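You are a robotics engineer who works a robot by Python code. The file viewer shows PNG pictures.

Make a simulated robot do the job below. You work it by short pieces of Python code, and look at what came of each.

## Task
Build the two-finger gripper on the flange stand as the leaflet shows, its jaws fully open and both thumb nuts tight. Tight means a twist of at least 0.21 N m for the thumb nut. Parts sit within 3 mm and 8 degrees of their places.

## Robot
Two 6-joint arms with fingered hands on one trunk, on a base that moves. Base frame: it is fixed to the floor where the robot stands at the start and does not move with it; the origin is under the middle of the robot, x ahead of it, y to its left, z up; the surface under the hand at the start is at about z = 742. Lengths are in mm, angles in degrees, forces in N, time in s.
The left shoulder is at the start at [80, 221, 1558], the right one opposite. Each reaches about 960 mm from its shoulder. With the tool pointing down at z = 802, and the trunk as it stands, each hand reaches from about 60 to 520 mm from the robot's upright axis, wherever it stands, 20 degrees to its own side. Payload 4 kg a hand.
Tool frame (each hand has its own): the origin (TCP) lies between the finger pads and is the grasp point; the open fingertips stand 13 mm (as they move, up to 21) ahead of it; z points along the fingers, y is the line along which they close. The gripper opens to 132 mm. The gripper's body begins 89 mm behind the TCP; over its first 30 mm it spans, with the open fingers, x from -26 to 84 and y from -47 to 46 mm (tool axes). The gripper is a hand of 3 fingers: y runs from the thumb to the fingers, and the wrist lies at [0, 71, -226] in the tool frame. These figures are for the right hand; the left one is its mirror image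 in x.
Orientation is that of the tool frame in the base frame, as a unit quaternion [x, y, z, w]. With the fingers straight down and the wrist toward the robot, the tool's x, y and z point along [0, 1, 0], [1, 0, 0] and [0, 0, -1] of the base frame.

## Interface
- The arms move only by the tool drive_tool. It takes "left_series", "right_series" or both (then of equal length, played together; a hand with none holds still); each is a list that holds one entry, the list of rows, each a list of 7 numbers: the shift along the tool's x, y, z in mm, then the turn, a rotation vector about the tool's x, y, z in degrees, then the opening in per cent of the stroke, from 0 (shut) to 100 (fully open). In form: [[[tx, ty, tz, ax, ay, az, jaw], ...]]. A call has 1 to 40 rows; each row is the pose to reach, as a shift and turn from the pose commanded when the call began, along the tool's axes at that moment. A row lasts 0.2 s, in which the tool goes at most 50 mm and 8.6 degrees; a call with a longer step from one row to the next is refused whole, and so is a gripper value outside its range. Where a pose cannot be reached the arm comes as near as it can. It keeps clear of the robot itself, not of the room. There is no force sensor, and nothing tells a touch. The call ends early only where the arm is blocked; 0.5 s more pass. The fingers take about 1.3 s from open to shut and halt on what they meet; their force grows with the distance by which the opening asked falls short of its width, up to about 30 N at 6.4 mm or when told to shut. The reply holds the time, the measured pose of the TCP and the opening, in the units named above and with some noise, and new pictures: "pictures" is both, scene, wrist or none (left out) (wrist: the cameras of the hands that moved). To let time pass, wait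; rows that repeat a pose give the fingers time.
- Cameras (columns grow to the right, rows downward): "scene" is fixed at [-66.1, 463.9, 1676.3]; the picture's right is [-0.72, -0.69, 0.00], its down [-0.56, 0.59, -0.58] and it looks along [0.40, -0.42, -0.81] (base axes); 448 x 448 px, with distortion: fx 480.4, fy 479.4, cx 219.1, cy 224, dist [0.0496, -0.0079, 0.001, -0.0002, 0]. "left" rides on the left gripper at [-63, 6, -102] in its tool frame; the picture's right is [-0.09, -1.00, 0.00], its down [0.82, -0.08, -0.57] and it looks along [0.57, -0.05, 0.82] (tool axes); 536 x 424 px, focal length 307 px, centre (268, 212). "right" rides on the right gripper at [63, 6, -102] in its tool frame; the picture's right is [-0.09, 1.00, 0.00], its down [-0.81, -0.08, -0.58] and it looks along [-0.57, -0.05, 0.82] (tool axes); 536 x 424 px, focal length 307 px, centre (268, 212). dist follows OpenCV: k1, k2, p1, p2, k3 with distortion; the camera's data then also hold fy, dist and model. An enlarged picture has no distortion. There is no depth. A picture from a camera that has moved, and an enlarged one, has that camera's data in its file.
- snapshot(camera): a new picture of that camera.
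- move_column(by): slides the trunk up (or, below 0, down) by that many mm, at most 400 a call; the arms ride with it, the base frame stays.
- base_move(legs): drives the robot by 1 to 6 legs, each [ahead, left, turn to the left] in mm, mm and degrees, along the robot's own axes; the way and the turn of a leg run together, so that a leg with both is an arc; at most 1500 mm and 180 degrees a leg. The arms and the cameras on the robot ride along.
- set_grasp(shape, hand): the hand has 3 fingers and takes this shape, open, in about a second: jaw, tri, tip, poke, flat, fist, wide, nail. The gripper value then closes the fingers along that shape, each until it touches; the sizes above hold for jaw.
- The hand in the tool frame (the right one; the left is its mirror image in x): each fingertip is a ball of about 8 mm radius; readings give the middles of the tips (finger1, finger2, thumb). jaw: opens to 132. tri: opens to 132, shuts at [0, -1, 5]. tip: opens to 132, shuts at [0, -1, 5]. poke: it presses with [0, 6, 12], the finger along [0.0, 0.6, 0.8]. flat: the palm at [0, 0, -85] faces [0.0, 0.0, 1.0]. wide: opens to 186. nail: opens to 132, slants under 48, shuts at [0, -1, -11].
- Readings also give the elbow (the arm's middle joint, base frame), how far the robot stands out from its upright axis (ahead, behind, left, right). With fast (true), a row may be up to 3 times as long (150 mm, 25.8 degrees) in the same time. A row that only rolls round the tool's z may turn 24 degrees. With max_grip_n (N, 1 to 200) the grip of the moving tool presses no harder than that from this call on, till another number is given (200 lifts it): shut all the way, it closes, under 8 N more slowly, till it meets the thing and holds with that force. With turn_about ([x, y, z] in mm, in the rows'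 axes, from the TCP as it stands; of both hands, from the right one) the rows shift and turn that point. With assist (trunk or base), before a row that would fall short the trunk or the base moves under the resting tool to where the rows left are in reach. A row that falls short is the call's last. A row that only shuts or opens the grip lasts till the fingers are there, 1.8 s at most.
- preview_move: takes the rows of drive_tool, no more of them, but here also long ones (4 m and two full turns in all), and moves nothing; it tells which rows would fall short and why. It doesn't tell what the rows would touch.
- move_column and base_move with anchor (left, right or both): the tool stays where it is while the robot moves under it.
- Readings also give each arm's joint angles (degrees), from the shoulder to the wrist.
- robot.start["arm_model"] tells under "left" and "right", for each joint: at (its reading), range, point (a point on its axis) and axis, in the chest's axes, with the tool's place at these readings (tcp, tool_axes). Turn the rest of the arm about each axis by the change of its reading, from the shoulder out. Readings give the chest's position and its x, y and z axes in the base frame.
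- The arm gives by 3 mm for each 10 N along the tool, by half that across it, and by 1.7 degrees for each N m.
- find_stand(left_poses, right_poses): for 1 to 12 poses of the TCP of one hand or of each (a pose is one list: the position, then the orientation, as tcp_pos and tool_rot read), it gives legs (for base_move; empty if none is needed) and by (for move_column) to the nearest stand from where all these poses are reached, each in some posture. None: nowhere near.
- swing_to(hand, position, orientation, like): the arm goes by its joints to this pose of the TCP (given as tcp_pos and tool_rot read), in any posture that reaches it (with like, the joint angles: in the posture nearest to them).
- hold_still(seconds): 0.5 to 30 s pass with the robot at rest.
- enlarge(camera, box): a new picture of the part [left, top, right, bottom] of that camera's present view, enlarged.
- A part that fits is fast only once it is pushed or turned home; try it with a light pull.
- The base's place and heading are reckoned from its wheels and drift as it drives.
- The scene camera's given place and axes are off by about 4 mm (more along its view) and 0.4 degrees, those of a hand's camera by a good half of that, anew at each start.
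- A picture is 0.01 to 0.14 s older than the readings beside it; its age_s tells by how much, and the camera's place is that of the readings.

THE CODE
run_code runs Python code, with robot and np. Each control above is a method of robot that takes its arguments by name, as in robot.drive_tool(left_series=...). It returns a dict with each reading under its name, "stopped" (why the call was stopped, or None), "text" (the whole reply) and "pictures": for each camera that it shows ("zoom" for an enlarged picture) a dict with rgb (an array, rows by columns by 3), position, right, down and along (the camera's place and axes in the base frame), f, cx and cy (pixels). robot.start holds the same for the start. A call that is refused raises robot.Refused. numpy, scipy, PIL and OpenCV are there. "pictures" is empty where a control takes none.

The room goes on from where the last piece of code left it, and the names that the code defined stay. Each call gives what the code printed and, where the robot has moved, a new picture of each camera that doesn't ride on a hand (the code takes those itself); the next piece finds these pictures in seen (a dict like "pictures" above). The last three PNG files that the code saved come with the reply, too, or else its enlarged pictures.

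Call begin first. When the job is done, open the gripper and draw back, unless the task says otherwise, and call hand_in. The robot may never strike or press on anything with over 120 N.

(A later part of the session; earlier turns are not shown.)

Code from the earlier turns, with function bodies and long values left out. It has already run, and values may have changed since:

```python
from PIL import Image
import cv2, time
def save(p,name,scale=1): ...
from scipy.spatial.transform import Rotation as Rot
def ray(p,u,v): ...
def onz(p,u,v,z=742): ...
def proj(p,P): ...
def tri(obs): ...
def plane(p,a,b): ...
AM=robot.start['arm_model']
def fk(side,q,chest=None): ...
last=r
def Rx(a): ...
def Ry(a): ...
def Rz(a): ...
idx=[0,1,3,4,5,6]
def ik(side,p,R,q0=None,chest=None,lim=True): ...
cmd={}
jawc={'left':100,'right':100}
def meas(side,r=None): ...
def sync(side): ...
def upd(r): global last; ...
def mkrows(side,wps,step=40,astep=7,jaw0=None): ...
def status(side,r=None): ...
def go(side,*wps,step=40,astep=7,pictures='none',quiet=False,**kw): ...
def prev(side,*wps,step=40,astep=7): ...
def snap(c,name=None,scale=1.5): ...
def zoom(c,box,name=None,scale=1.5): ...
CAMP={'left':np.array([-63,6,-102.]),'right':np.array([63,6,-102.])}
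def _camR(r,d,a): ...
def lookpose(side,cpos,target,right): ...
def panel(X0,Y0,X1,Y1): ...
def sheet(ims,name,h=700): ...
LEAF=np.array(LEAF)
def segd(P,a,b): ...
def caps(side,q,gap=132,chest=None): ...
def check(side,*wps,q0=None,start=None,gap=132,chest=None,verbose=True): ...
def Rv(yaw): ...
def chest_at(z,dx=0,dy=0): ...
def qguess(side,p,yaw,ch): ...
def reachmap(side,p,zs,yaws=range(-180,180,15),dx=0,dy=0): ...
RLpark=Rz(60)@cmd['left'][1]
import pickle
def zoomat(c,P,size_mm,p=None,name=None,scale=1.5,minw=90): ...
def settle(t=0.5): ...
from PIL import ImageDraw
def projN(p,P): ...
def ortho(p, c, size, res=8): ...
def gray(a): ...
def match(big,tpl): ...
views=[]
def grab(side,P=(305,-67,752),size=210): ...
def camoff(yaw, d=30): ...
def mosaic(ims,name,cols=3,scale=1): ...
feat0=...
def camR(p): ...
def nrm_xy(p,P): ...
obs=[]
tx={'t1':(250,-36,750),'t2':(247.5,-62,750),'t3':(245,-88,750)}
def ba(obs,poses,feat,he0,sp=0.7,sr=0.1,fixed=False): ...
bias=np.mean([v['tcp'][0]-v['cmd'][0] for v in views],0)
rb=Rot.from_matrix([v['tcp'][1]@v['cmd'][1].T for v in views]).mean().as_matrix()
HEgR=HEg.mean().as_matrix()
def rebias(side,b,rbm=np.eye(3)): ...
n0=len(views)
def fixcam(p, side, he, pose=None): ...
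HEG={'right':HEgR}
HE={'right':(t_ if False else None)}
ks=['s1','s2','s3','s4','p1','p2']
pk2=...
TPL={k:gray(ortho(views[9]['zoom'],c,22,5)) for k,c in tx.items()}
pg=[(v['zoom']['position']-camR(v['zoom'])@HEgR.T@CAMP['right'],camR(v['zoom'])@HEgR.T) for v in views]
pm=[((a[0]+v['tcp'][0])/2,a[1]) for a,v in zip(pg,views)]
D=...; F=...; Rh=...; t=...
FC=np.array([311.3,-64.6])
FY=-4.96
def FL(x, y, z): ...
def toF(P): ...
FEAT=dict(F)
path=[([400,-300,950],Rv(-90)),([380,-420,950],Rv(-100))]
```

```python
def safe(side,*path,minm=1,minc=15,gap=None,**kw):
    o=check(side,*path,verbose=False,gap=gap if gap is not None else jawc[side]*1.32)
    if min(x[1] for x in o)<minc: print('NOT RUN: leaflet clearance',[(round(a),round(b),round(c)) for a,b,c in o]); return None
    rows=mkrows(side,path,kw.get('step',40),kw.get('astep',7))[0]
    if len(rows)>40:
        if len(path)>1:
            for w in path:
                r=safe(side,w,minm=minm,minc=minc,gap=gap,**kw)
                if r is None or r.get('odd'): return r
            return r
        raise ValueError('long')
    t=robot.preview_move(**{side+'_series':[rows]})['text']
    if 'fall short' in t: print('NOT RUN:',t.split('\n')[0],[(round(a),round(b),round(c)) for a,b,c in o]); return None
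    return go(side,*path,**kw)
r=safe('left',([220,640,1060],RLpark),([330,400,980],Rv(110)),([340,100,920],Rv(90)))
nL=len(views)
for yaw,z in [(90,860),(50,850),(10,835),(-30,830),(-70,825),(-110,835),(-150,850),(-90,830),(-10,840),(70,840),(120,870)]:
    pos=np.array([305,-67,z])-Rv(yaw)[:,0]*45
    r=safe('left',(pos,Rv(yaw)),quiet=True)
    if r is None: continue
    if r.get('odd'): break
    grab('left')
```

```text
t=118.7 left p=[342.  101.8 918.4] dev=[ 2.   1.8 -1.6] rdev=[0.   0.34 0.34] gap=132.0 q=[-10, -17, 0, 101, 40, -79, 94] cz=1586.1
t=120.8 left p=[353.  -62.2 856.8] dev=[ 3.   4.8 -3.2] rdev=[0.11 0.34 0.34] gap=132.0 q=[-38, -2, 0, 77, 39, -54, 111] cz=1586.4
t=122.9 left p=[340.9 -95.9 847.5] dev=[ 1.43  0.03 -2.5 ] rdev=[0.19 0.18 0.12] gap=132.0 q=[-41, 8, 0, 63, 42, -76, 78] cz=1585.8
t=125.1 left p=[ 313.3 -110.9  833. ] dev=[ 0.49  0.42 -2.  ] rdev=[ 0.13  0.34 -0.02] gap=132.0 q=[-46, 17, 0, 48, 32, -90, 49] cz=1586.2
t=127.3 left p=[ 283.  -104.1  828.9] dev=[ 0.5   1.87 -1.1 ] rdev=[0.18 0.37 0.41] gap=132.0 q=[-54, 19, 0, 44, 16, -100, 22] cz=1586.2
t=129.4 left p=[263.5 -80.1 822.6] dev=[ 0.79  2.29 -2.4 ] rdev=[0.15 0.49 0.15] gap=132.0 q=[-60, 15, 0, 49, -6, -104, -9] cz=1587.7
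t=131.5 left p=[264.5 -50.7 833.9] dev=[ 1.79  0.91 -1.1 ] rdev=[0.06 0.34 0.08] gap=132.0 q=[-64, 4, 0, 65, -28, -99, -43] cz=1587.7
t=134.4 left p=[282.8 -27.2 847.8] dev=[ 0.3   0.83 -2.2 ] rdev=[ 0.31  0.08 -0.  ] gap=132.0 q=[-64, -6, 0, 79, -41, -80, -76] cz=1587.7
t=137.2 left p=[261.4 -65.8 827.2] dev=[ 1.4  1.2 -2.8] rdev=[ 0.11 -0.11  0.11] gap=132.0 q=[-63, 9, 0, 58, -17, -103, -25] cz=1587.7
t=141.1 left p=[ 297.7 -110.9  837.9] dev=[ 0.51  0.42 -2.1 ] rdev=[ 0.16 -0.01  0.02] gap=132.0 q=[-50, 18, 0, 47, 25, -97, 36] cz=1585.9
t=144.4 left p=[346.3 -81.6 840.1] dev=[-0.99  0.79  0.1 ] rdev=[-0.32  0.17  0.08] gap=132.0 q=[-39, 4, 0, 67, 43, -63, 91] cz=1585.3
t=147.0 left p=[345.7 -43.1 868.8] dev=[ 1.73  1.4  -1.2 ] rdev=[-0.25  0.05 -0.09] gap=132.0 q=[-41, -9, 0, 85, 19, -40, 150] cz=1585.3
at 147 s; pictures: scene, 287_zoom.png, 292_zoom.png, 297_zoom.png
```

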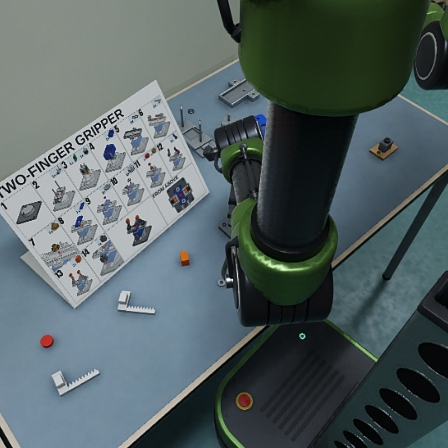

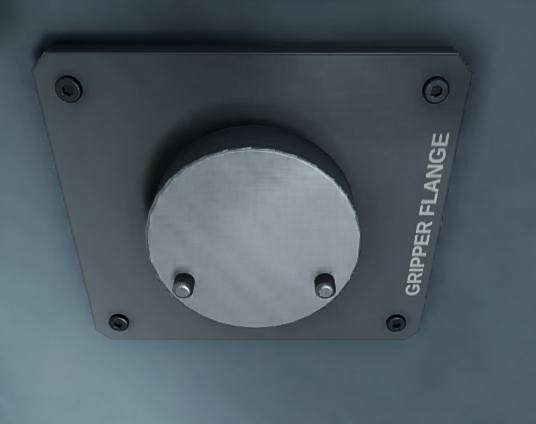

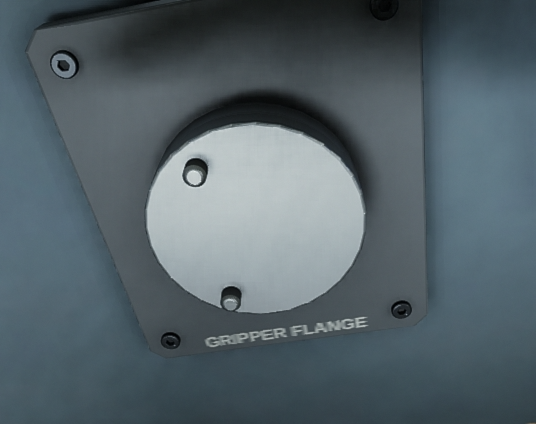

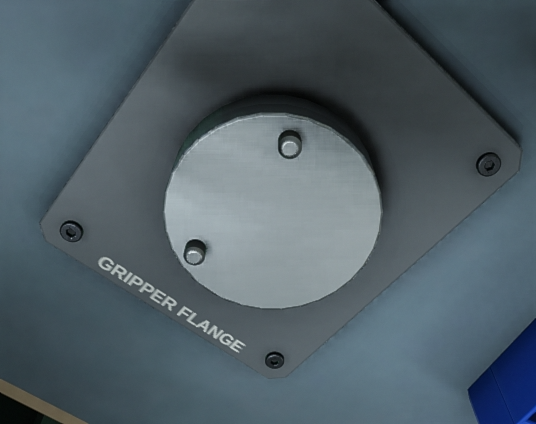

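```python
for cp,tg,rt in [([390,-67,1040],[300,-67,754],[0,-1,0]),([400,50,960],[300,-67,754],[0.5,-1,0]),([340,-160,990],[320,-60,754],[-0.5,-1,0])]:
    pp,RR_=lookpose('left',np.array(cp,float),tg,rt)
    r=safe('left',(pp,RR_),quiet=True)
    if r is not None: grab('left',size=230)
LV=views[nL:]
HEG['left']=Rot.from_matrix([v['tcp'][1].T@camR(v['zoom']) for v in LV]).mean().as_matrix()
mosaic([ortho(v['zoom'],FEAT[k],24,5) for v in LV for k in ks],'a.png',12)
```

```text
t=149.1 left p=[359.6 -66.5 920.1] dev=[-0.36  0.93 -3.68] rdev=[ 0.15  0.06 -0.02] gap=132.0 q=[-45, -10, 0, 95, 26, -50, 112] cz=1585.3
t=151.3 left p=[357.6  -1.7 857.4] dev=[-0.61  0.89 -3.12] rdev=[-0.04  0.24  0.1 ] gap=132.0 q=[-29, -15, 0, 86, 47, -34, 117] cz=1585.4
t=154.4 left p=[ 335.8 -114.2  876.1] dev=[-0.05  2.21 -2.13] rdev=[0.24 0.14 0.42] gap=132.0 q=[-56, -1, 0, 79, 18, -58, 94] cz=1586.6
at 154 s; pictures: scene, a.png
```

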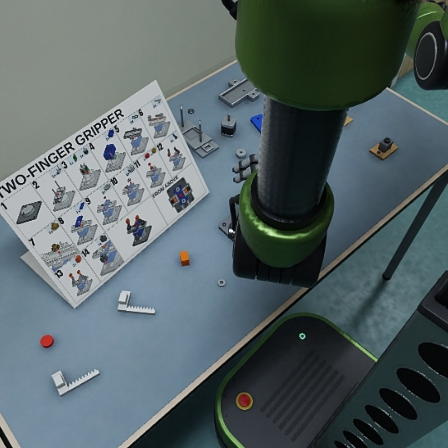

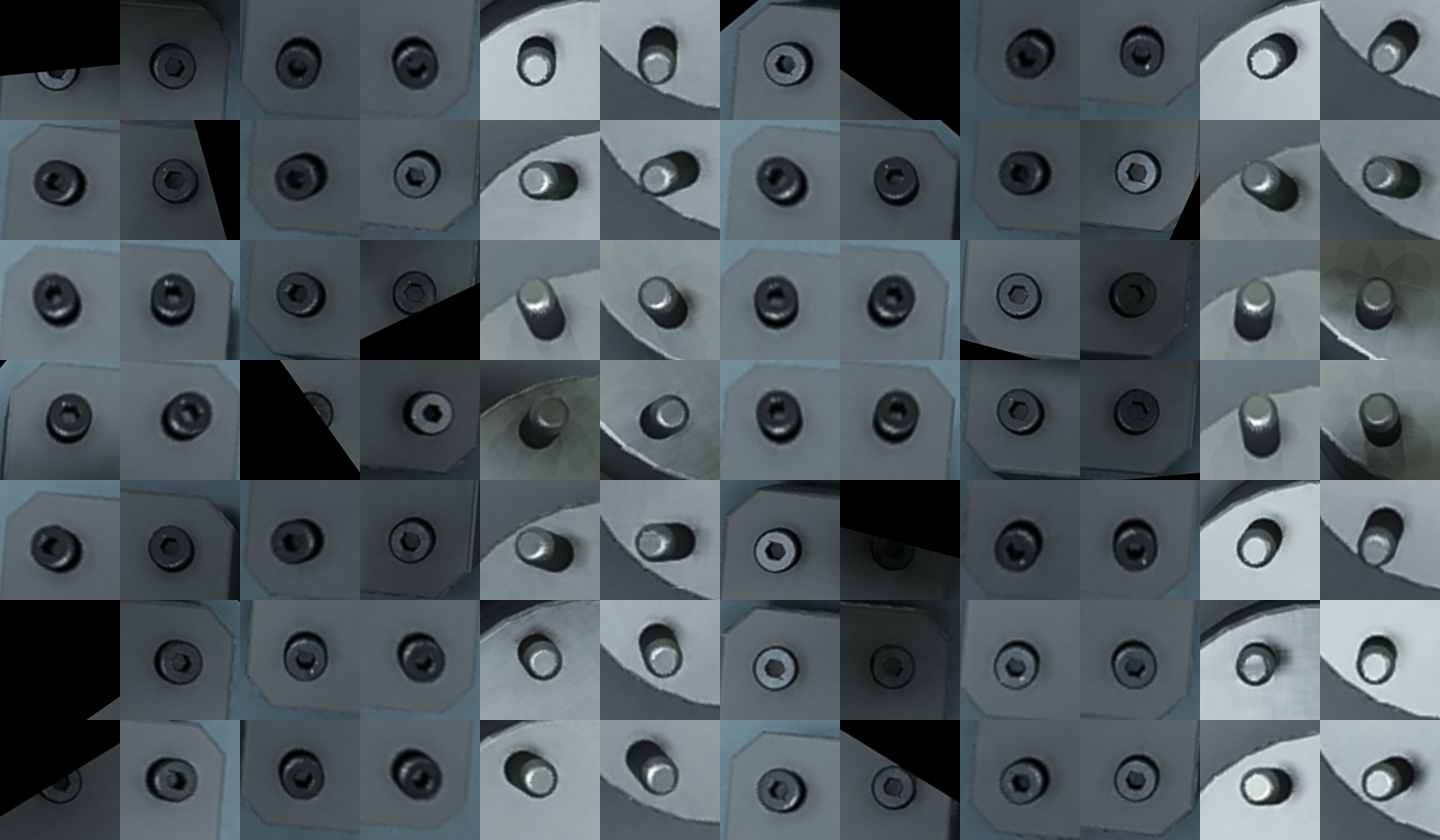

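```python
pkL=[dict(s2=(174,66),s3=(298,66),s4=(416,66),p1=(536,68),p2=(656,68)),dict(s1=(785,64),s3=(1025,57),s4=(1142,55),p1=(1265,62),p2=(1386,58)),
dict(s1=(54,182),s2=(174,180),s3=(295,177),s4=(414,176),p1=(536,180),p2=(656,176)),dict(s1=(777,181),s2=(895,178),s3=(1020,173),s4=(1137,173),p1=(1257,177),p2=(1380,173)),
dict(s1=(53,295),s2=(173,295),s3=(297,294),s4=(414,293),p1=(534,294),p2=(657,292)),dict(s1=(775,297),s2=(893,296),s3=(1018,295),s4=(1134,295),p1=(1256,294),p2=(1377,292)),
dict(s1=(70,413),s2=(190,412),s4=(431,413),p1=(551,410),p2=(671,411)),dict(s1=(777,413),s2=(897,412),s3=(1019,411),s4=(1137,411),p1=(1258,411),p2=(1379,409)),
dict(s1=(51,547),s2=(170,547),s3=(292,542),s4=(410,541),p1=(532,546),p2=(653,542)),dict(s1=(775,551),s3=(1016,550),s4=(1135,549),p1=(1255,550),p2=(1376,550)),
dict(s2=(180,663),s3=(306,659),s4=(424,661),p1=(544,661),p2=(664,660)),dict(s1=(774,667),s2=(892,666),s3=(1015,667),s4=(1134,667),p1=(1254,667),p2=(1375,666)),
dict(s2=(176,778),s3=(302,778),s4=(421,779),p1=(541,778),p2=(661,779)),dict(s1=(778,789),s2=(893,787),s3=(1020,783),s4=(1136,781),p1=(1258,786),p2=(1379,784))]
obsL=[]
for i,d in enumerate(pkL):
    z=LV[i]['zoom']
    for k,(X,Y) in d.items(): obsL.append((i,k,nrm_xy(z,FEAT[k]+[-(Y%120-60)/5,-(X%120-60)/5,0])))
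    for k,c in tx.items():
        dx,dy,mx=match(gray(ortho(z,c,44,5)),TPL[k])
        if mx>0.8: obsL.append((i,k,nrm_xy(z,np.array(c)+[-dy/5,-dx/5,0])))
def gpose(p,side):
    R=camR(p)@HEG[side].T; return p['position']-R@CAMP[side],R
pmL=[((gpose(v['zoom'],'left')[0]+v['tcp'][0])/2,gpose(v['zoom'],'left')[1]) for v in LV]
for fx in (False,True):
    t,Rh,D,F=ba(obsL,pmL,FEAT,(CAMP['left'],HEG['left']),sp=0.55,sr=0.07,fixed=fx); print({k:np.round(x-FEAT[k],1).tolist() for k,x in F.items()})
HE['left']=(t,Rh); print(t); print(D[:,:3].T)
dv=np.array([a[0]+d[:3]-v['cmd'][0] for a,d,v in zip(pmL,D,LV)]); print(dv.T)
rbL=Rot.from_matrix([a[1]@v['cmd'][1].T for a,v in zip(pmL,LV)]).mean(); print(np.degrees(rbL.as_rotvec()))
rebias('left',dv.mean(0),rbL.as_matrix())
pickle.dump(dict(HE=HE,HEG=HEG,FEAT=FEAT),open('cal.pkl','wb'))
```

```text
he [-0.54  0.37 -0.24  0.23  0.04  0.  ] sd [0.75 0.53 1.23 0.05 0.14 0.21] rms mm 0.09660844216683022 pose sd [0.45 0.49 0.38 0.02 0.03 0.03] cost 64.94442649601272
{'s1': [-0.4, 0.8, -0.3], 's2': [0.0, 0.7, -0.7], 's3': [0.0, 0.3, -0.2], 's4': [0.0, 0.5, -0.3], 'p1': [-0.2, 0.5, 0.1], 'p2': [0.2, 0.3, 0.2], 't1': [0.0, 0.3, -0.2], 't2': [0.1, 0.3, -0.2], 't3': [0.2, 0.4, -0.2]}
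he [-1.28  0.09 -0.51  0.12 -0.04  0.11] sd [0.2  0.21 0.19 0.04 0.04 0.03] rms mm 0.11697198463528569 pose sd [0.46 0.51 0.39 0.02 0.03 0.03] cost 104.64620950565987
{'s1': [-0.1, 0.1, -0.0], 's2': [-0.0, 0.0, -0.1], 's3': [0.0, 0.0, -0.0], 's4': [-0.1, 0.0, -0.0], 'p1': [0.0, -0.0, 0.1], 'p2': [0.1, -0.0, 0.1], 't1': [0.0, -0.0, -0.0], 't2': [0.0, -0.0, -0.0], 't3': [0.0, -0.0, 0.0]}
[ -64.28    6.09 -102.51]
[[ 0.04 -0.06  0.05 -0.46  0.48  0.44 -0.48 -0.4   0.94  0.65 -0.14 -0.25 -0.58  0.46]
 [-1.36  0.71  0.09  0.01 -0.91 -0.52 -0.27  0.02 -0.76 -0.32 -0.33 -1.   -0.56 -0.6 ]
 [ 0.12  0.93  0.06  0.4  -0.33 -0.32 -0.34  0.19  0.34 -0.66  0.17 -0.28 -0.05 -0.1 ]]
[[ 3.06  1.82  1.28  0.43  2.    2.58 -0.13  1.08  1.71 -0.19  2.1  -0.59 -0.44  0.88]
 [ 3.05  0.46  0.56  1.69  0.8   0.87 -0.47  1.48 -0.27  0.77  0.69  0.09  0.31  1.63]
 [-3.08 -2.37 -2.68 -1.59 -3.48 -2.16 -2.27 -2.51 -2.58 -1.32 -2.   -3.96 -3.72 -4.  ]]
[0.07 0.22 0.12]
at 154 s; pictures: none, as the robot has not moved
```

```python
VAR={'left':0.3,'right':0.8}
def kupd(side,pm_,Rm=None,v=0.55):
    k=VAR[side]/(VAR[side]+v); p,R=cmd[side]
    if Rm is not None: R=Rot.from_rotvec(0.15*Rot.from_matrix(Rm@R.T).as_rotvec()).as_matrix()@R
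    cmd[side]=(p+k*(pm_-p),R); VAR[side]*=1-k
_seen={'left':None,'right':None}
def obs_pose(side,pm_,Rm):
    if _seen[side] is not None and np.linalg.norm(pm_-_seen[side])<0.25: return
    _seen[side]=pm_.copy()
    if np.linalg.norm(pm_-cmd[side][0])>4.5: print('  (large offset %s %s)'%(side,pm_-cmd[side][0])); VAR[side]+=2
    kupd(side,pm_,Rm)
def go(side,*wps,step=40,astep=7,pictures='none',quiet=False,free=True,**kw):
    rows,(pa,Ra,ja)=mkrows(side,wps,step,astep)
    if len(rows)>40: raise ValueError('too many rows %d'%len(rows))
    d=np.linalg.norm(pa-cmd[side][0]); a=np.degrees(np.linalg.norm(Rot.from_matrix(Ra@cmd[side][1].T).as_rotvec()))
    r=upd(robot.drive_tool(**{side+'_series':[rows]},pictures=pictures,**kw))
    cmd[side]=(pa,Ra); jawc[side]=ja; VAR[side]+=0.02+(0.005*d)**2+(0.012*a)**2
    odd=[l for l in r['text'].split('\n') if any(s in l for s in('out of reach','blocked','short','stopped','backed','assist'))]
    if odd or r['stopped']:
        print('!!',r['stopped'],odd); status(side); sync(side); VAR[side]=2; r['odd']=True
    else:
        if not quiet: status(side)
        if free and d<25 and a<5: obs_pose(side,*meas(side))
    return r
def pic(side,name=None,scale=2,free=True):
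    p=robot.snapshot(camera=side)['pictures'][side]
    if side=='scene':
        if name: save(p,name,scale)
        return p
    g=gpose(p,side)
    if free: obs_pose(side,*g); pose=(cmd[side][0].copy(),g[1])
    else: pose=g
    q=fixcam(p,side,HE[side],pose); q['side']=side
    if name: save(q,name,scale)
    return q
def zm(p,P,size,name=None,scale=2):
    side=p.get('side','scene'); z=zoomat(side,P,size,p,name,scale)
    for k in('position','right','down','along','tool','side'):
        if k in p: z[k]=p[k]
    return z
def look(side,free=True):
    settle()
    if free: obs_pose(side,*meas(side))
    return pic(side,free=free)
def grip(side,pct,**kw):
    r=upd(robot.drive_tool(**{side+'_series':[[[0,0,0,0,0,0,float(pct)]]]},pictures='none',**kw)); jawc[side]=pct
    print(' grip',pct,'gap',r[side+'_finger_gap'],r[side+'_fingertips'],r['stopped'] or ''); return r
def shape(side,s):
    r=upd(robot.set_grasp(shape=s,hand=side)); jawc[side]=100; print(s,r[side+'_finger_gap'],r[side+'_fingertips']); return r
safe('left',([330,0,920],Rv(90)),([330,250,930],Rv(100)))
ims=[]
for s in ['jaw','tri','tip','nail']:
    shape('right',s)
    for pct in (60,40,25,12,0):
        grip('right',pct)
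        if pct in(40,25,0): ims.append(snap('right')['rgb'])
mosaic(ims,'a.png',3,0.85)
```

```text
t=157.8 left p=[329.5 249.6 930.5] dev=[-0.5 -0.4  0.5] rdev=[-0.22 -0.13 -0.13] gap=132.0 q=[23, -18, 0, 104, 39, -95, 77] cz=1586.1
jaw 131.7 [[11.3, 74.6, 5.4], [-12.4, 73.9, 4.3], [0.1, -74.7, 4.5]]
 grip 60 gap 80.4 [[12.9, 47.7, 6.0], [-11.1, 47.4, 5.6], [0.2, -49.2, 5.5]] 
 grip 40 gap 51.6 [[12.1, 33.2, 5.0], [-11.8, 33.6, 4.0], [-0.8, -34.7, 4.6]] 
 grip 25 gap 32.1 [[12.5, 23.2, 5.6], [-12.3, 23.9, 5.3], [-0.2, -24.7, 4.9]] 
 grip 12 gap 16.1 [[12.9, 15.0, 5.1], [-12.1, 15.1, 5.3], [-0.2, -16.9, 4.0]] 
 grip 0 gap 0.0 [[11.8, 0.8, 2.8], [-11.4, 0.9, 3.0], [0.0, -1.3, 1.3]] 
tri 131.7 [[12.1, 65.8, 8.2], [-12.2, 66.1, 8.8], [0.9, -68.2, 7.9]]
 grip 60 gap 78.5 [[11.5, 46.2, 6.3], [-11.8, 47.3, 5.2], [-0.2, -47.5, 4.8]] 
 grip 40 gap 52.5 [[12.1, 34.3, 4.4], [-11.9, 33.9, 4.8], [0.2, -35.4, 3.5]] 
 grip 25 gap 30.9 [[12.2, 22.7, 5.3], [-12.1, 22.9, 5.5], [0.8, -23.3, 2.4]] 
 grip 12 gap 15.0 [[11.9, 16.3, 4.9], [-12.6, 15.7, 5.3], [0.0, -17.2, 3.7]] 
 grip 0 gap 0.0 [[12.2, 1.3, 2.7], [-12.7, 0.7, 4.1], [0.3, -0.3, 1.7]] 
tip 130.0 [[11.9, 69.5, 7.1], [-11.7, 65.8, 8.3], [0.3, -67.3, 6.4]]
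 grip 60 gap 78.5 [[13.0, 46.6, 6.0], [-12.3, 46.8, 4.5], [-0.1, -47.7, 4.4]] 
 grip 40 gap 50.7 [[12.5, 33.8, 5.0], [-12.4, 33.5, 5.3], [0.2, -33.7, 4.2]] 
 grip 25 gap 31.6 [[12.7, 21.9, 4.5], [-11.0, 21.8, 4.6], [-0.4, -23.0, 2.8]] 
 grip 12 gap 14.1 [[12.4, 13.5, 4.7], [-12.3, 14.4, 5.4], [-0.2, -15.4, 4.5]] 
 grip 0 gap 0.2 [[11.2, 0.8, 2.5], [-12.2, 0.6, 3.3], [-0.3, 0.5, -0.6]] 
nail 131.8 [[11.6, 69.4, 7.0], [-12.1, 69.1, 7.4], [-0.1, -66.7, 7.0]]
 grip 60 gap 79.2 [[12.5, 46.9, 4.8], [-12.2, 47.3, 5.3], [0.2, -47.9, 4.2]] 
 grip 40 gap 52.7 [[11.6, 34.2, -7.9], [-12.2, 34.1, -8.3], [0.0, -36.1, -9.2]] 
 grip 25 gap 32.8 [[11.5, 24.2, -11.9], [-12.1, 23.9, -11.7], [-0.1, -25.2, -12.3]] 
 grip 12 gap 15.7 [[11.9, 15.3, -11.0], [-11.8, 14.9, -11.0], [0.1, -15.5, -12.6]] 
 grip 0 gap 0.0 [[12.2, 0.5, -13.5], [-12.0, 1.8, -14.2], [0.0, -0.6, -17.0]]
at 190 s; pictures: scene, a.png
```

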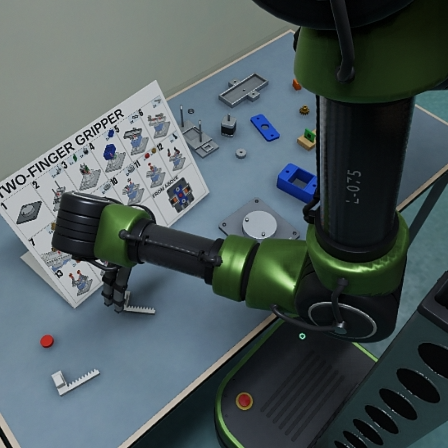

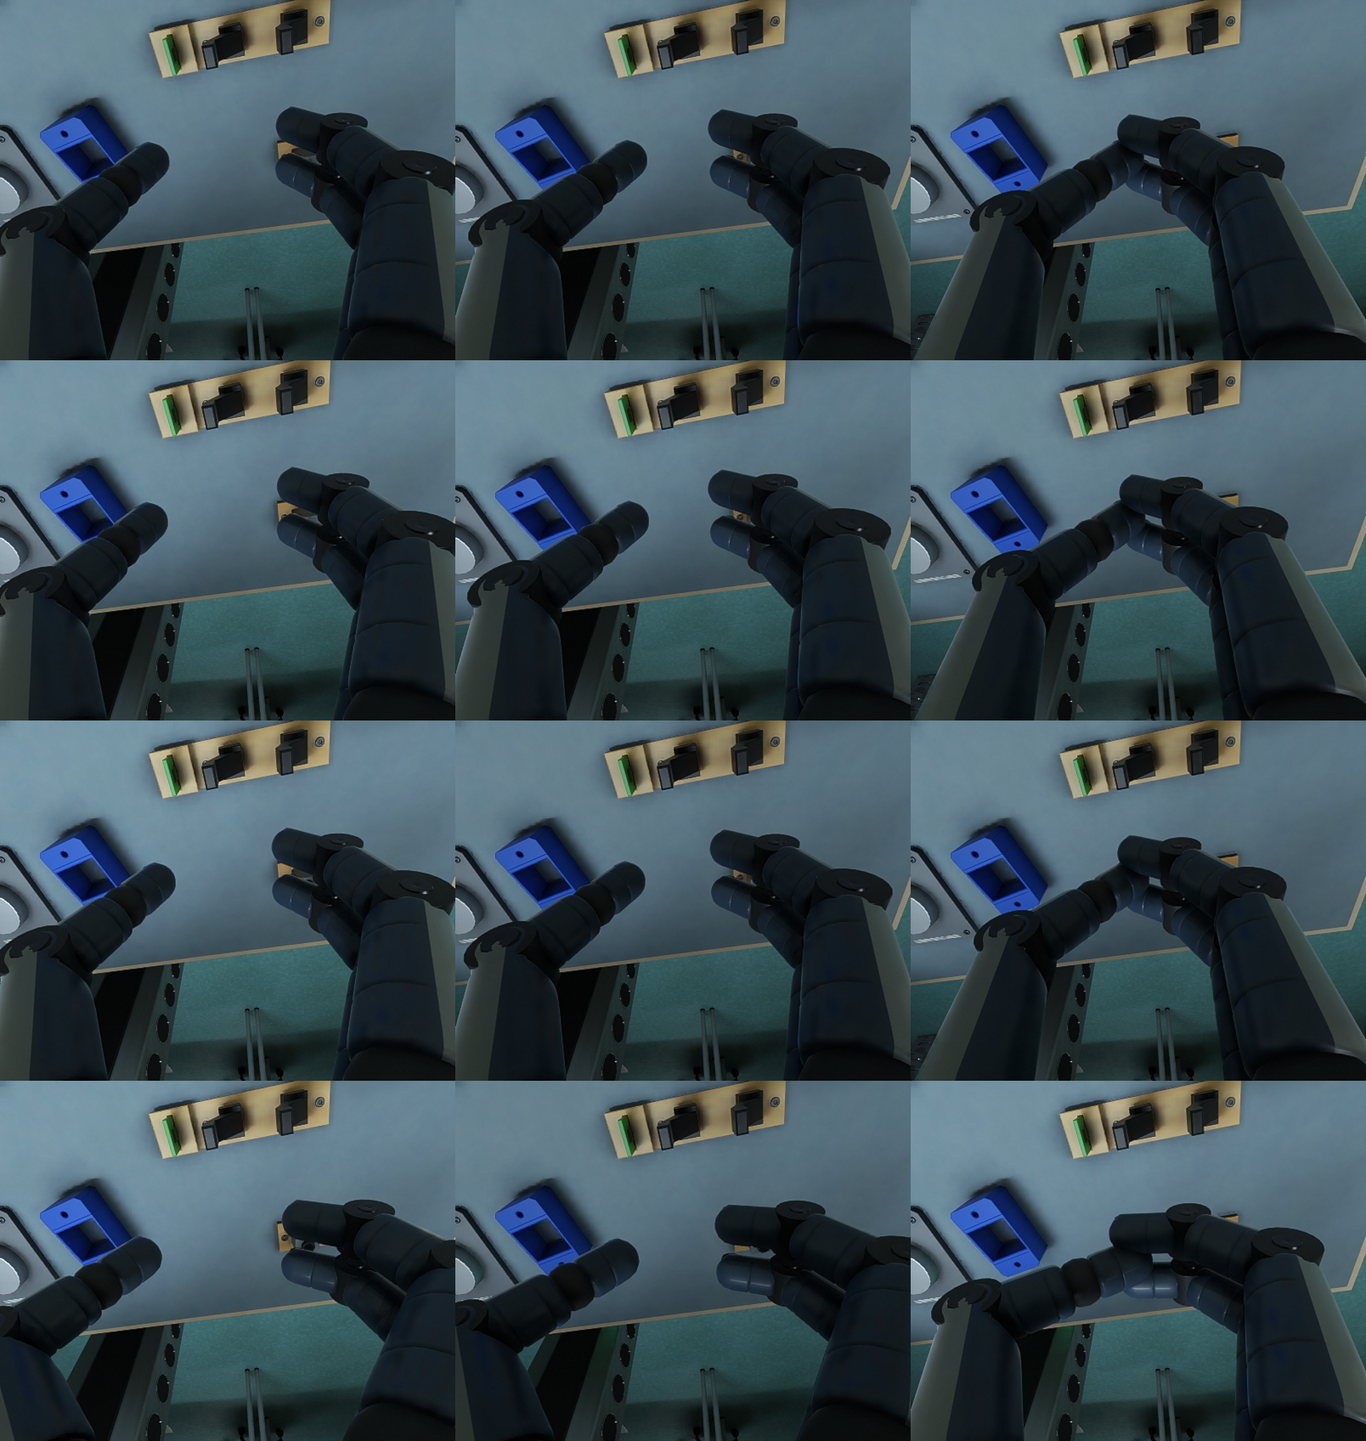

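```python
shape('right','jaw')
def findlook(side,cpos,target,chest=None,top=4,minz=760):
    cpos=np.array(cpos,float); a=np.array(target,float)-cpos; a/=np.linalg.norm(a); h=np.cross(a,[0,0,1.]); h=h/np.linalg.norm(h) if np.linalg.norm(h)>1e-3 else np.array([0,-1.,0]); res=[]; rg=np.array(AM[side]['range'])
    for roll in range(0,360,15):
        p,R=lookpose(side,cpos,target,Rot.from_rotvec(a*np.radians(roll)).apply(h))
        best=None
        for q7 in (-120,0,120):
            q0=qguess(side,p,0,chest or last); q0[6]=q7
            q,e=ik(side,p,R,q0,chest)
            if e<1 and q[5]<0:
                m=np.minimum(q-rg[:,0],rg[:,1]-q)[idx].min(); C=caps(side,q,132,chest)
                best=(roll,round(m),round(min(min(a_[2],b[2])-r_ for a_,b,r_ in C)),round(min(segd(LEAF,a_,b)-r_ for a_,b,r_ in C)),np.round(q).astype(int).tolist(),np.round(p).tolist()); break
        if best and best[2]>minz and best[3]>15: res.append(best); print('  roll,margin,lowz,leaf,q,tcp',best)
    return res
def lp(side,cpos,target,roll):
    cpos=np.array(cpos,float); a=np.array(target,float)-cpos; a/=np.linalg.norm(a); h=np.cross(a,[0,0,1.]); h=h/np.linalg.norm(h) if np.linalg.norm(h)>1e-3 else np.array([0,-1.,0])
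    return lookpose(side,cpos,target,Rot.from_rotvec(a*np.radians(roll)).apply(h))
findlook('left',FL(0,265,880),FL(0,0,820));
```

```text
jaw 129.8 [[11.3, 68.3, 7.6], [-12.0, 68.5, 7.0], [0.3, -71.3, 5.8]]
  roll,margin,lowz,leaf,q,tcp (105, 20, 765, 78, [3, 10, 0, 44, 28, -74, -152], [318.0, 84.0, 852.0])
  roll,margin,lowz,leaf,q,tcp (120, 13, 778, 82, [2, 1, 0, 60, 31, -69, -159], [319.0, 84.0, 850.0])
  roll,margin,lowz,leaf,q,tcp (135, 2, 789, 78, [3, -6, 0, 69, 35, -61, -170], [320.0, 84.0, 849.0])
  roll,margin,lowz,leaf,q,tcp (165, 18, 821, 88, [5, -16, 0, 78, 56, -47, 154], [323.0, 84.0, 848.0])
  roll,margin,lowz,leaf,q,tcp (180, 44, 821, 101, [8, -18, 0, 77, 74, -46, 128], [325.0, 84.0, 847.0])
  roll,margin,lowz,leaf,q,tcp (195, 47, 803, 118, [12, -19, 0, 73, 92, -51, 101], [326.0, 84.0, 848.0])
  roll,margin,lowz,leaf,q,tcp (210, 48, 787, 133, [17, -18, 0, 66, 102, -63, 79], [328.0, 84.0, 848.0])
  roll,margin,lowz,leaf,q,tcp (225, 37, 774, 151, [21, -14, 0, 54, 107, -78, 60], [329.0, 83.0, 850.0])
  roll,margin,lowz,leaf,q,tcp (240, 20, 764, 157, [25, -5, 0, 35, 106, -95, 40], [330.0, 83.0, 851.0])
at 193 s; pictures: scene
```

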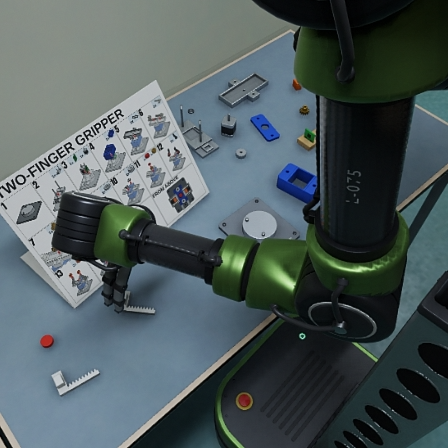

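```python
OBS=lp('left',FL(0,265,880),FL(0,0,820),190)
q=[10,-19,0,75,85,-49,110]
for z in (1585,1500,1420,1350,1280):
    q,e=ik('left',*OBS,q,chest_at(z),lim=False); print(z,np.round(q),e,fk('left',q,chest_at(z))[2][3])
r=safe('left',([330,180,900],Rv(130)),OBS)
r=safe('right',([380,-250,930],Rv(-120)),([330,-130,880],Rv(-150)),([311,-65,850],Rv(-185)))
```

```text
1585 [ 10. -19.   0.  75.  86. -49. 110.] 1.255977098966263e-12 [  -8.95  204.33 1218.85]
1500 [ 10. -27.   0.  97.  74. -51. 128.] 7.25161821648752e-11 [ -54.66  195.98 1148.36]
1420 [ 10. -31.   0. 113.  66. -55. 143.] 2.1985857861500718e-12 [ -79.68  191.44 1079.23]
1350 [ 10. -33.   0. 126.  60. -60. 154.] 4.648581213632007e-13 [ -89.34  189.72 1014.03]
1280 [ 10. -32.   0. 137.  55. -67. 165.] 6.897996155982804e-13 [-85.71 190.43 942.18]
t=197.0 left p=[325.1  84.7 848.1] dev=[-0.61  0.57  0.48] rdev=[-0.12  0.07  0.14] gap=132.0 q=[11, -20, 0, 75, 86, -49, 110] cz=1586.1
NOT RUN: right hand would fall short: row 11, 12, 13, 14, 15 (row 11: joint 6 at its end (1 is at the shoulder); short by 4.0 mm and 2.0 degrees; another posture of the arm reaches the last pose; with assist the robot looks for a place from which the rows are in reach) [(10, 166, 0), (14, 128, 0), (-78, 120, 0)]
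at 197 s; pictures: scene
```

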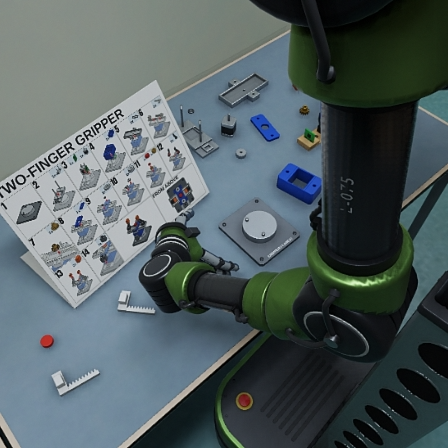

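```python
r=safe('right',([380,-250,930],Rv(-80)),([330,-130,880],Rv(-50)),([311,-65,840],Rv(-5)))
def vortho(p,c,size,dirdeg,res=6):
    # view on the vertical plane through c; picture right = horizontal direction dirdeg (base yaw), up = z
    n=int(size*res); g=(np.arange(n)+.5-n/2)/res; e=np.array([np.cos(np.radians(dirdeg)),np.sin(np.radians(dirdeg)),0])
    P=np.array(c,float)+g[None,:,None]*e+(-g)[:,None,None]*np.array([0,0,1.])
    u,v=projN(p,P)
    return cv2.remap(np.ascontiguousarray(p['rgb']),(u-.5).astype(np.float32),(v-.5).astype(np.float32),cv2.INTER_CUBIC)
def gridded(a,res,step=10,col=(255,255,0)):
    im=Image.fromarray(a.copy()); d=ImageDraw.Draw(im,'RGBA'); n=a.shape[0]; k=int(n/2/res/step)
    for i in range(-k,k+1):
        x=n/2+i*step*res; al=150 if i==0 else 55
        d.line([(x,0),(x,n)],fill=col+(al,)); d.line([(0,x),(n,x)],fill=col+(al,)); d.text((x+2,1),str(i*step),fill=col); d.text((1,x+1),str(-i*step),fill=col)
    return np.array(im)
def bright(a,g=0.6): return (255*(a/255.)**g).astype(np.uint8)
ims=[]
for s,pc in [('jaw',50),('jaw',18),('nail',25),('nail',12)]:
    if s!=last['right_shape']: shape('right',s)
    grip('right',pc); P=look('left'); c=cmd['right'][0]+[0,0,30]; z=zm(P,c,190)
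    ims.append(gridded(bright(vortho(z,c,140,175,5)),5))
mosaic(ims,'a.png',2)
shape('right','jaw')
```

```text
t=201.3 right p=[311.5 -65.6 839.7] dev=[ 0.5 -0.6 -0.3] rdev=[-0.24  0.09 -0.27] gap=131.4 q=[-26, -2, 0, 74, 20, -106, 31] cz=1585.9
 grip 50 gap 64.7 [[11.6, 40.7, 4.9], [-12.6, 39.7, 5.3], [0.4, -41.9, 3.9]] 
 grip 18 gap 22.4 [[11.4, 16.9, 5.1], [-11.8, 17.7, 4.3], [-0.3, -16.8, 2.6]] 
nail 131.3 [[11.5, 72.0, 6.4], [-12.0, 72.8, 5.0], [-0.2, -73.0, 5.7]]
 grip 25 gap 32.8 [[12.6, 24.0, -10.7], [-12.0, 23.6, -11.5], [0.2, -25.7, -12.0]] 
 grip 12 gap 15.7 [[11.3, 15.9, -11.2], [-12.1, 15.4, -10.0], [-0.4, -14.8, -12.6]] 
jaw 130.4 [[12.9, 71.8, 6.5], [-11.9, 72.5, 6.4], [0.5, -73.1, 5.6]]
at 212 s; pictures: scene, a.png
```

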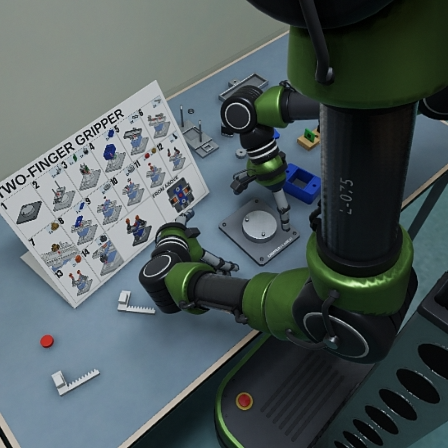

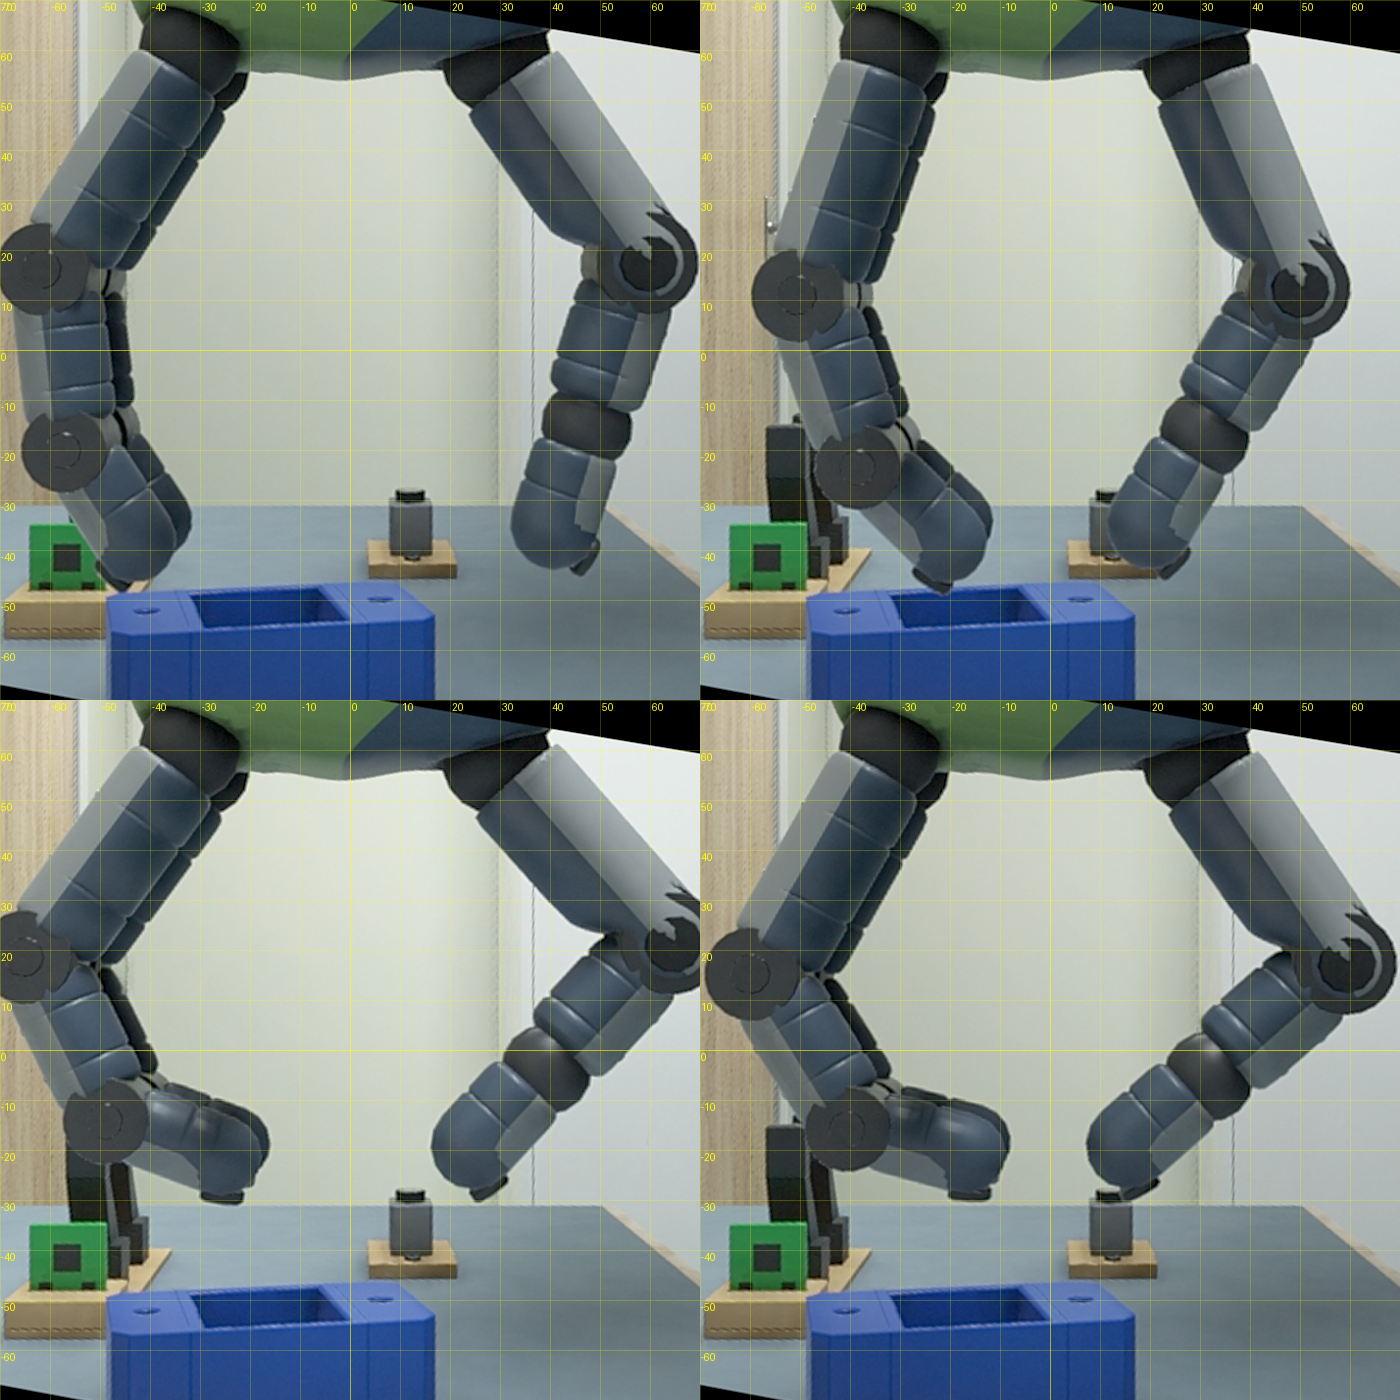

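```python
def column(z,anchor='both'):
    by=float(np.clip(z-last['chest position'][2],-400,last['trunk travel left (down, up)'][1]))
    z0=last['chest position'][2]
    r=upd(robot.move_column(by=by,anchor=anchor) if anchor else robot.move_column(by=by))
    dz=r['chest position'][2]-z0
    print('column',r['chest position'],r['stopped'],[l for l in r['text'].split('\n') if ':' not in l or 'short' in l])
    settle()
    for s in('left','right'):
        if not(anchor=='both' or anchor==s): cmd[s]=(cmd[s][0]+[0,0,dz],cmd[s][1])
        status(s); VAR[s]+=4; kupd(s,*meas(s))
    return r
r=safe('right',([340,-130,880],Rv(-60)),([450,-230,930],Rv(-120)))
q=last['right_joint angles']
for z in (1500,1420,1380): print(z,ik('right',*cmd['right'],q,chest_at(z),lim=False))
r=column(1440)
```

```text
t=216.1 right p=[ 449.6 -228.5  931.7] dev=[-0.4  1.5  1.7] rdev=[ 0.19 -0.17 -0.13] gap=130.9 q=[12, -6, 0, 93, 39, -76, 102] cz=1585.8
1500 (array([ 11.77,  -5.64,   0.  , 107.25,  37.7 , -87.61, 111.41]), 1.8234601232326808e-11)
1420 (array([ 11.78,  -3.04,   0.  , 118.22,  38.14, -98.35, 119.75]), 1.1723460209322742e-13)
1380 (array([  11.78,   -0.59,    0.  ,  122.78,   38.99, -103.83,  124.2 ]), 2.7537274618698673e-12)
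column [2.2, 0.5, 1440.6] None []
t=219.3 left p=[325.2  85.  848. ] dev=[ 0.47 -1.47  0.14] rdev=[-0.09  0.01 -0.05] gap=132.0 q=[11, -31, 0, 110, 68, -55, 139] cz=1440.7
t=219.3 right p=[ 447.6 -229.1  930.9] dev=[-2.4  0.9  0.9] rdev=[ 0.05 -0.25  0.09] gap=130.9 q=[12, -5, 0, 117, 38, -96, 118] cz=1440.7
at 219 s; pictures: scene
```

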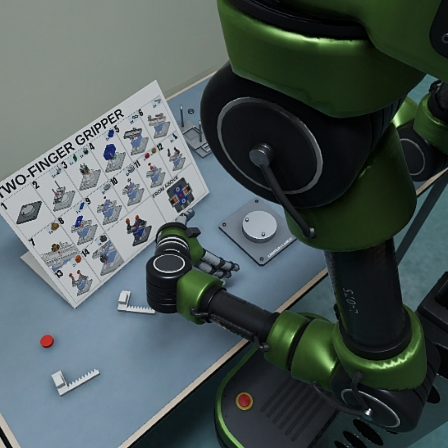

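```python
V=[]
for cp,tg,rt in [([625,-215,1030],[620,-200,742],[0,-1,0]),([560,-330,980],[610,-200,760],[0.3,-1,0]),([690,-260,1010],[610,-200,760],[0,-1,0])]:
    pp,RR_=lookpose('right',np.array(cp,float),tg,rt)
    r=safe('right',(pp,RR_),quiet=True)
    if r is not None: V.append(look('right')); V[-1]['z']=zm(V[-1],[615,-200,780],230)
for i,v in enumerate(V): save(v['z'],'abc'[i]+'.png',2)
```

```text
at 227 s; pictures: scene, a.png, b.png, c.png
```

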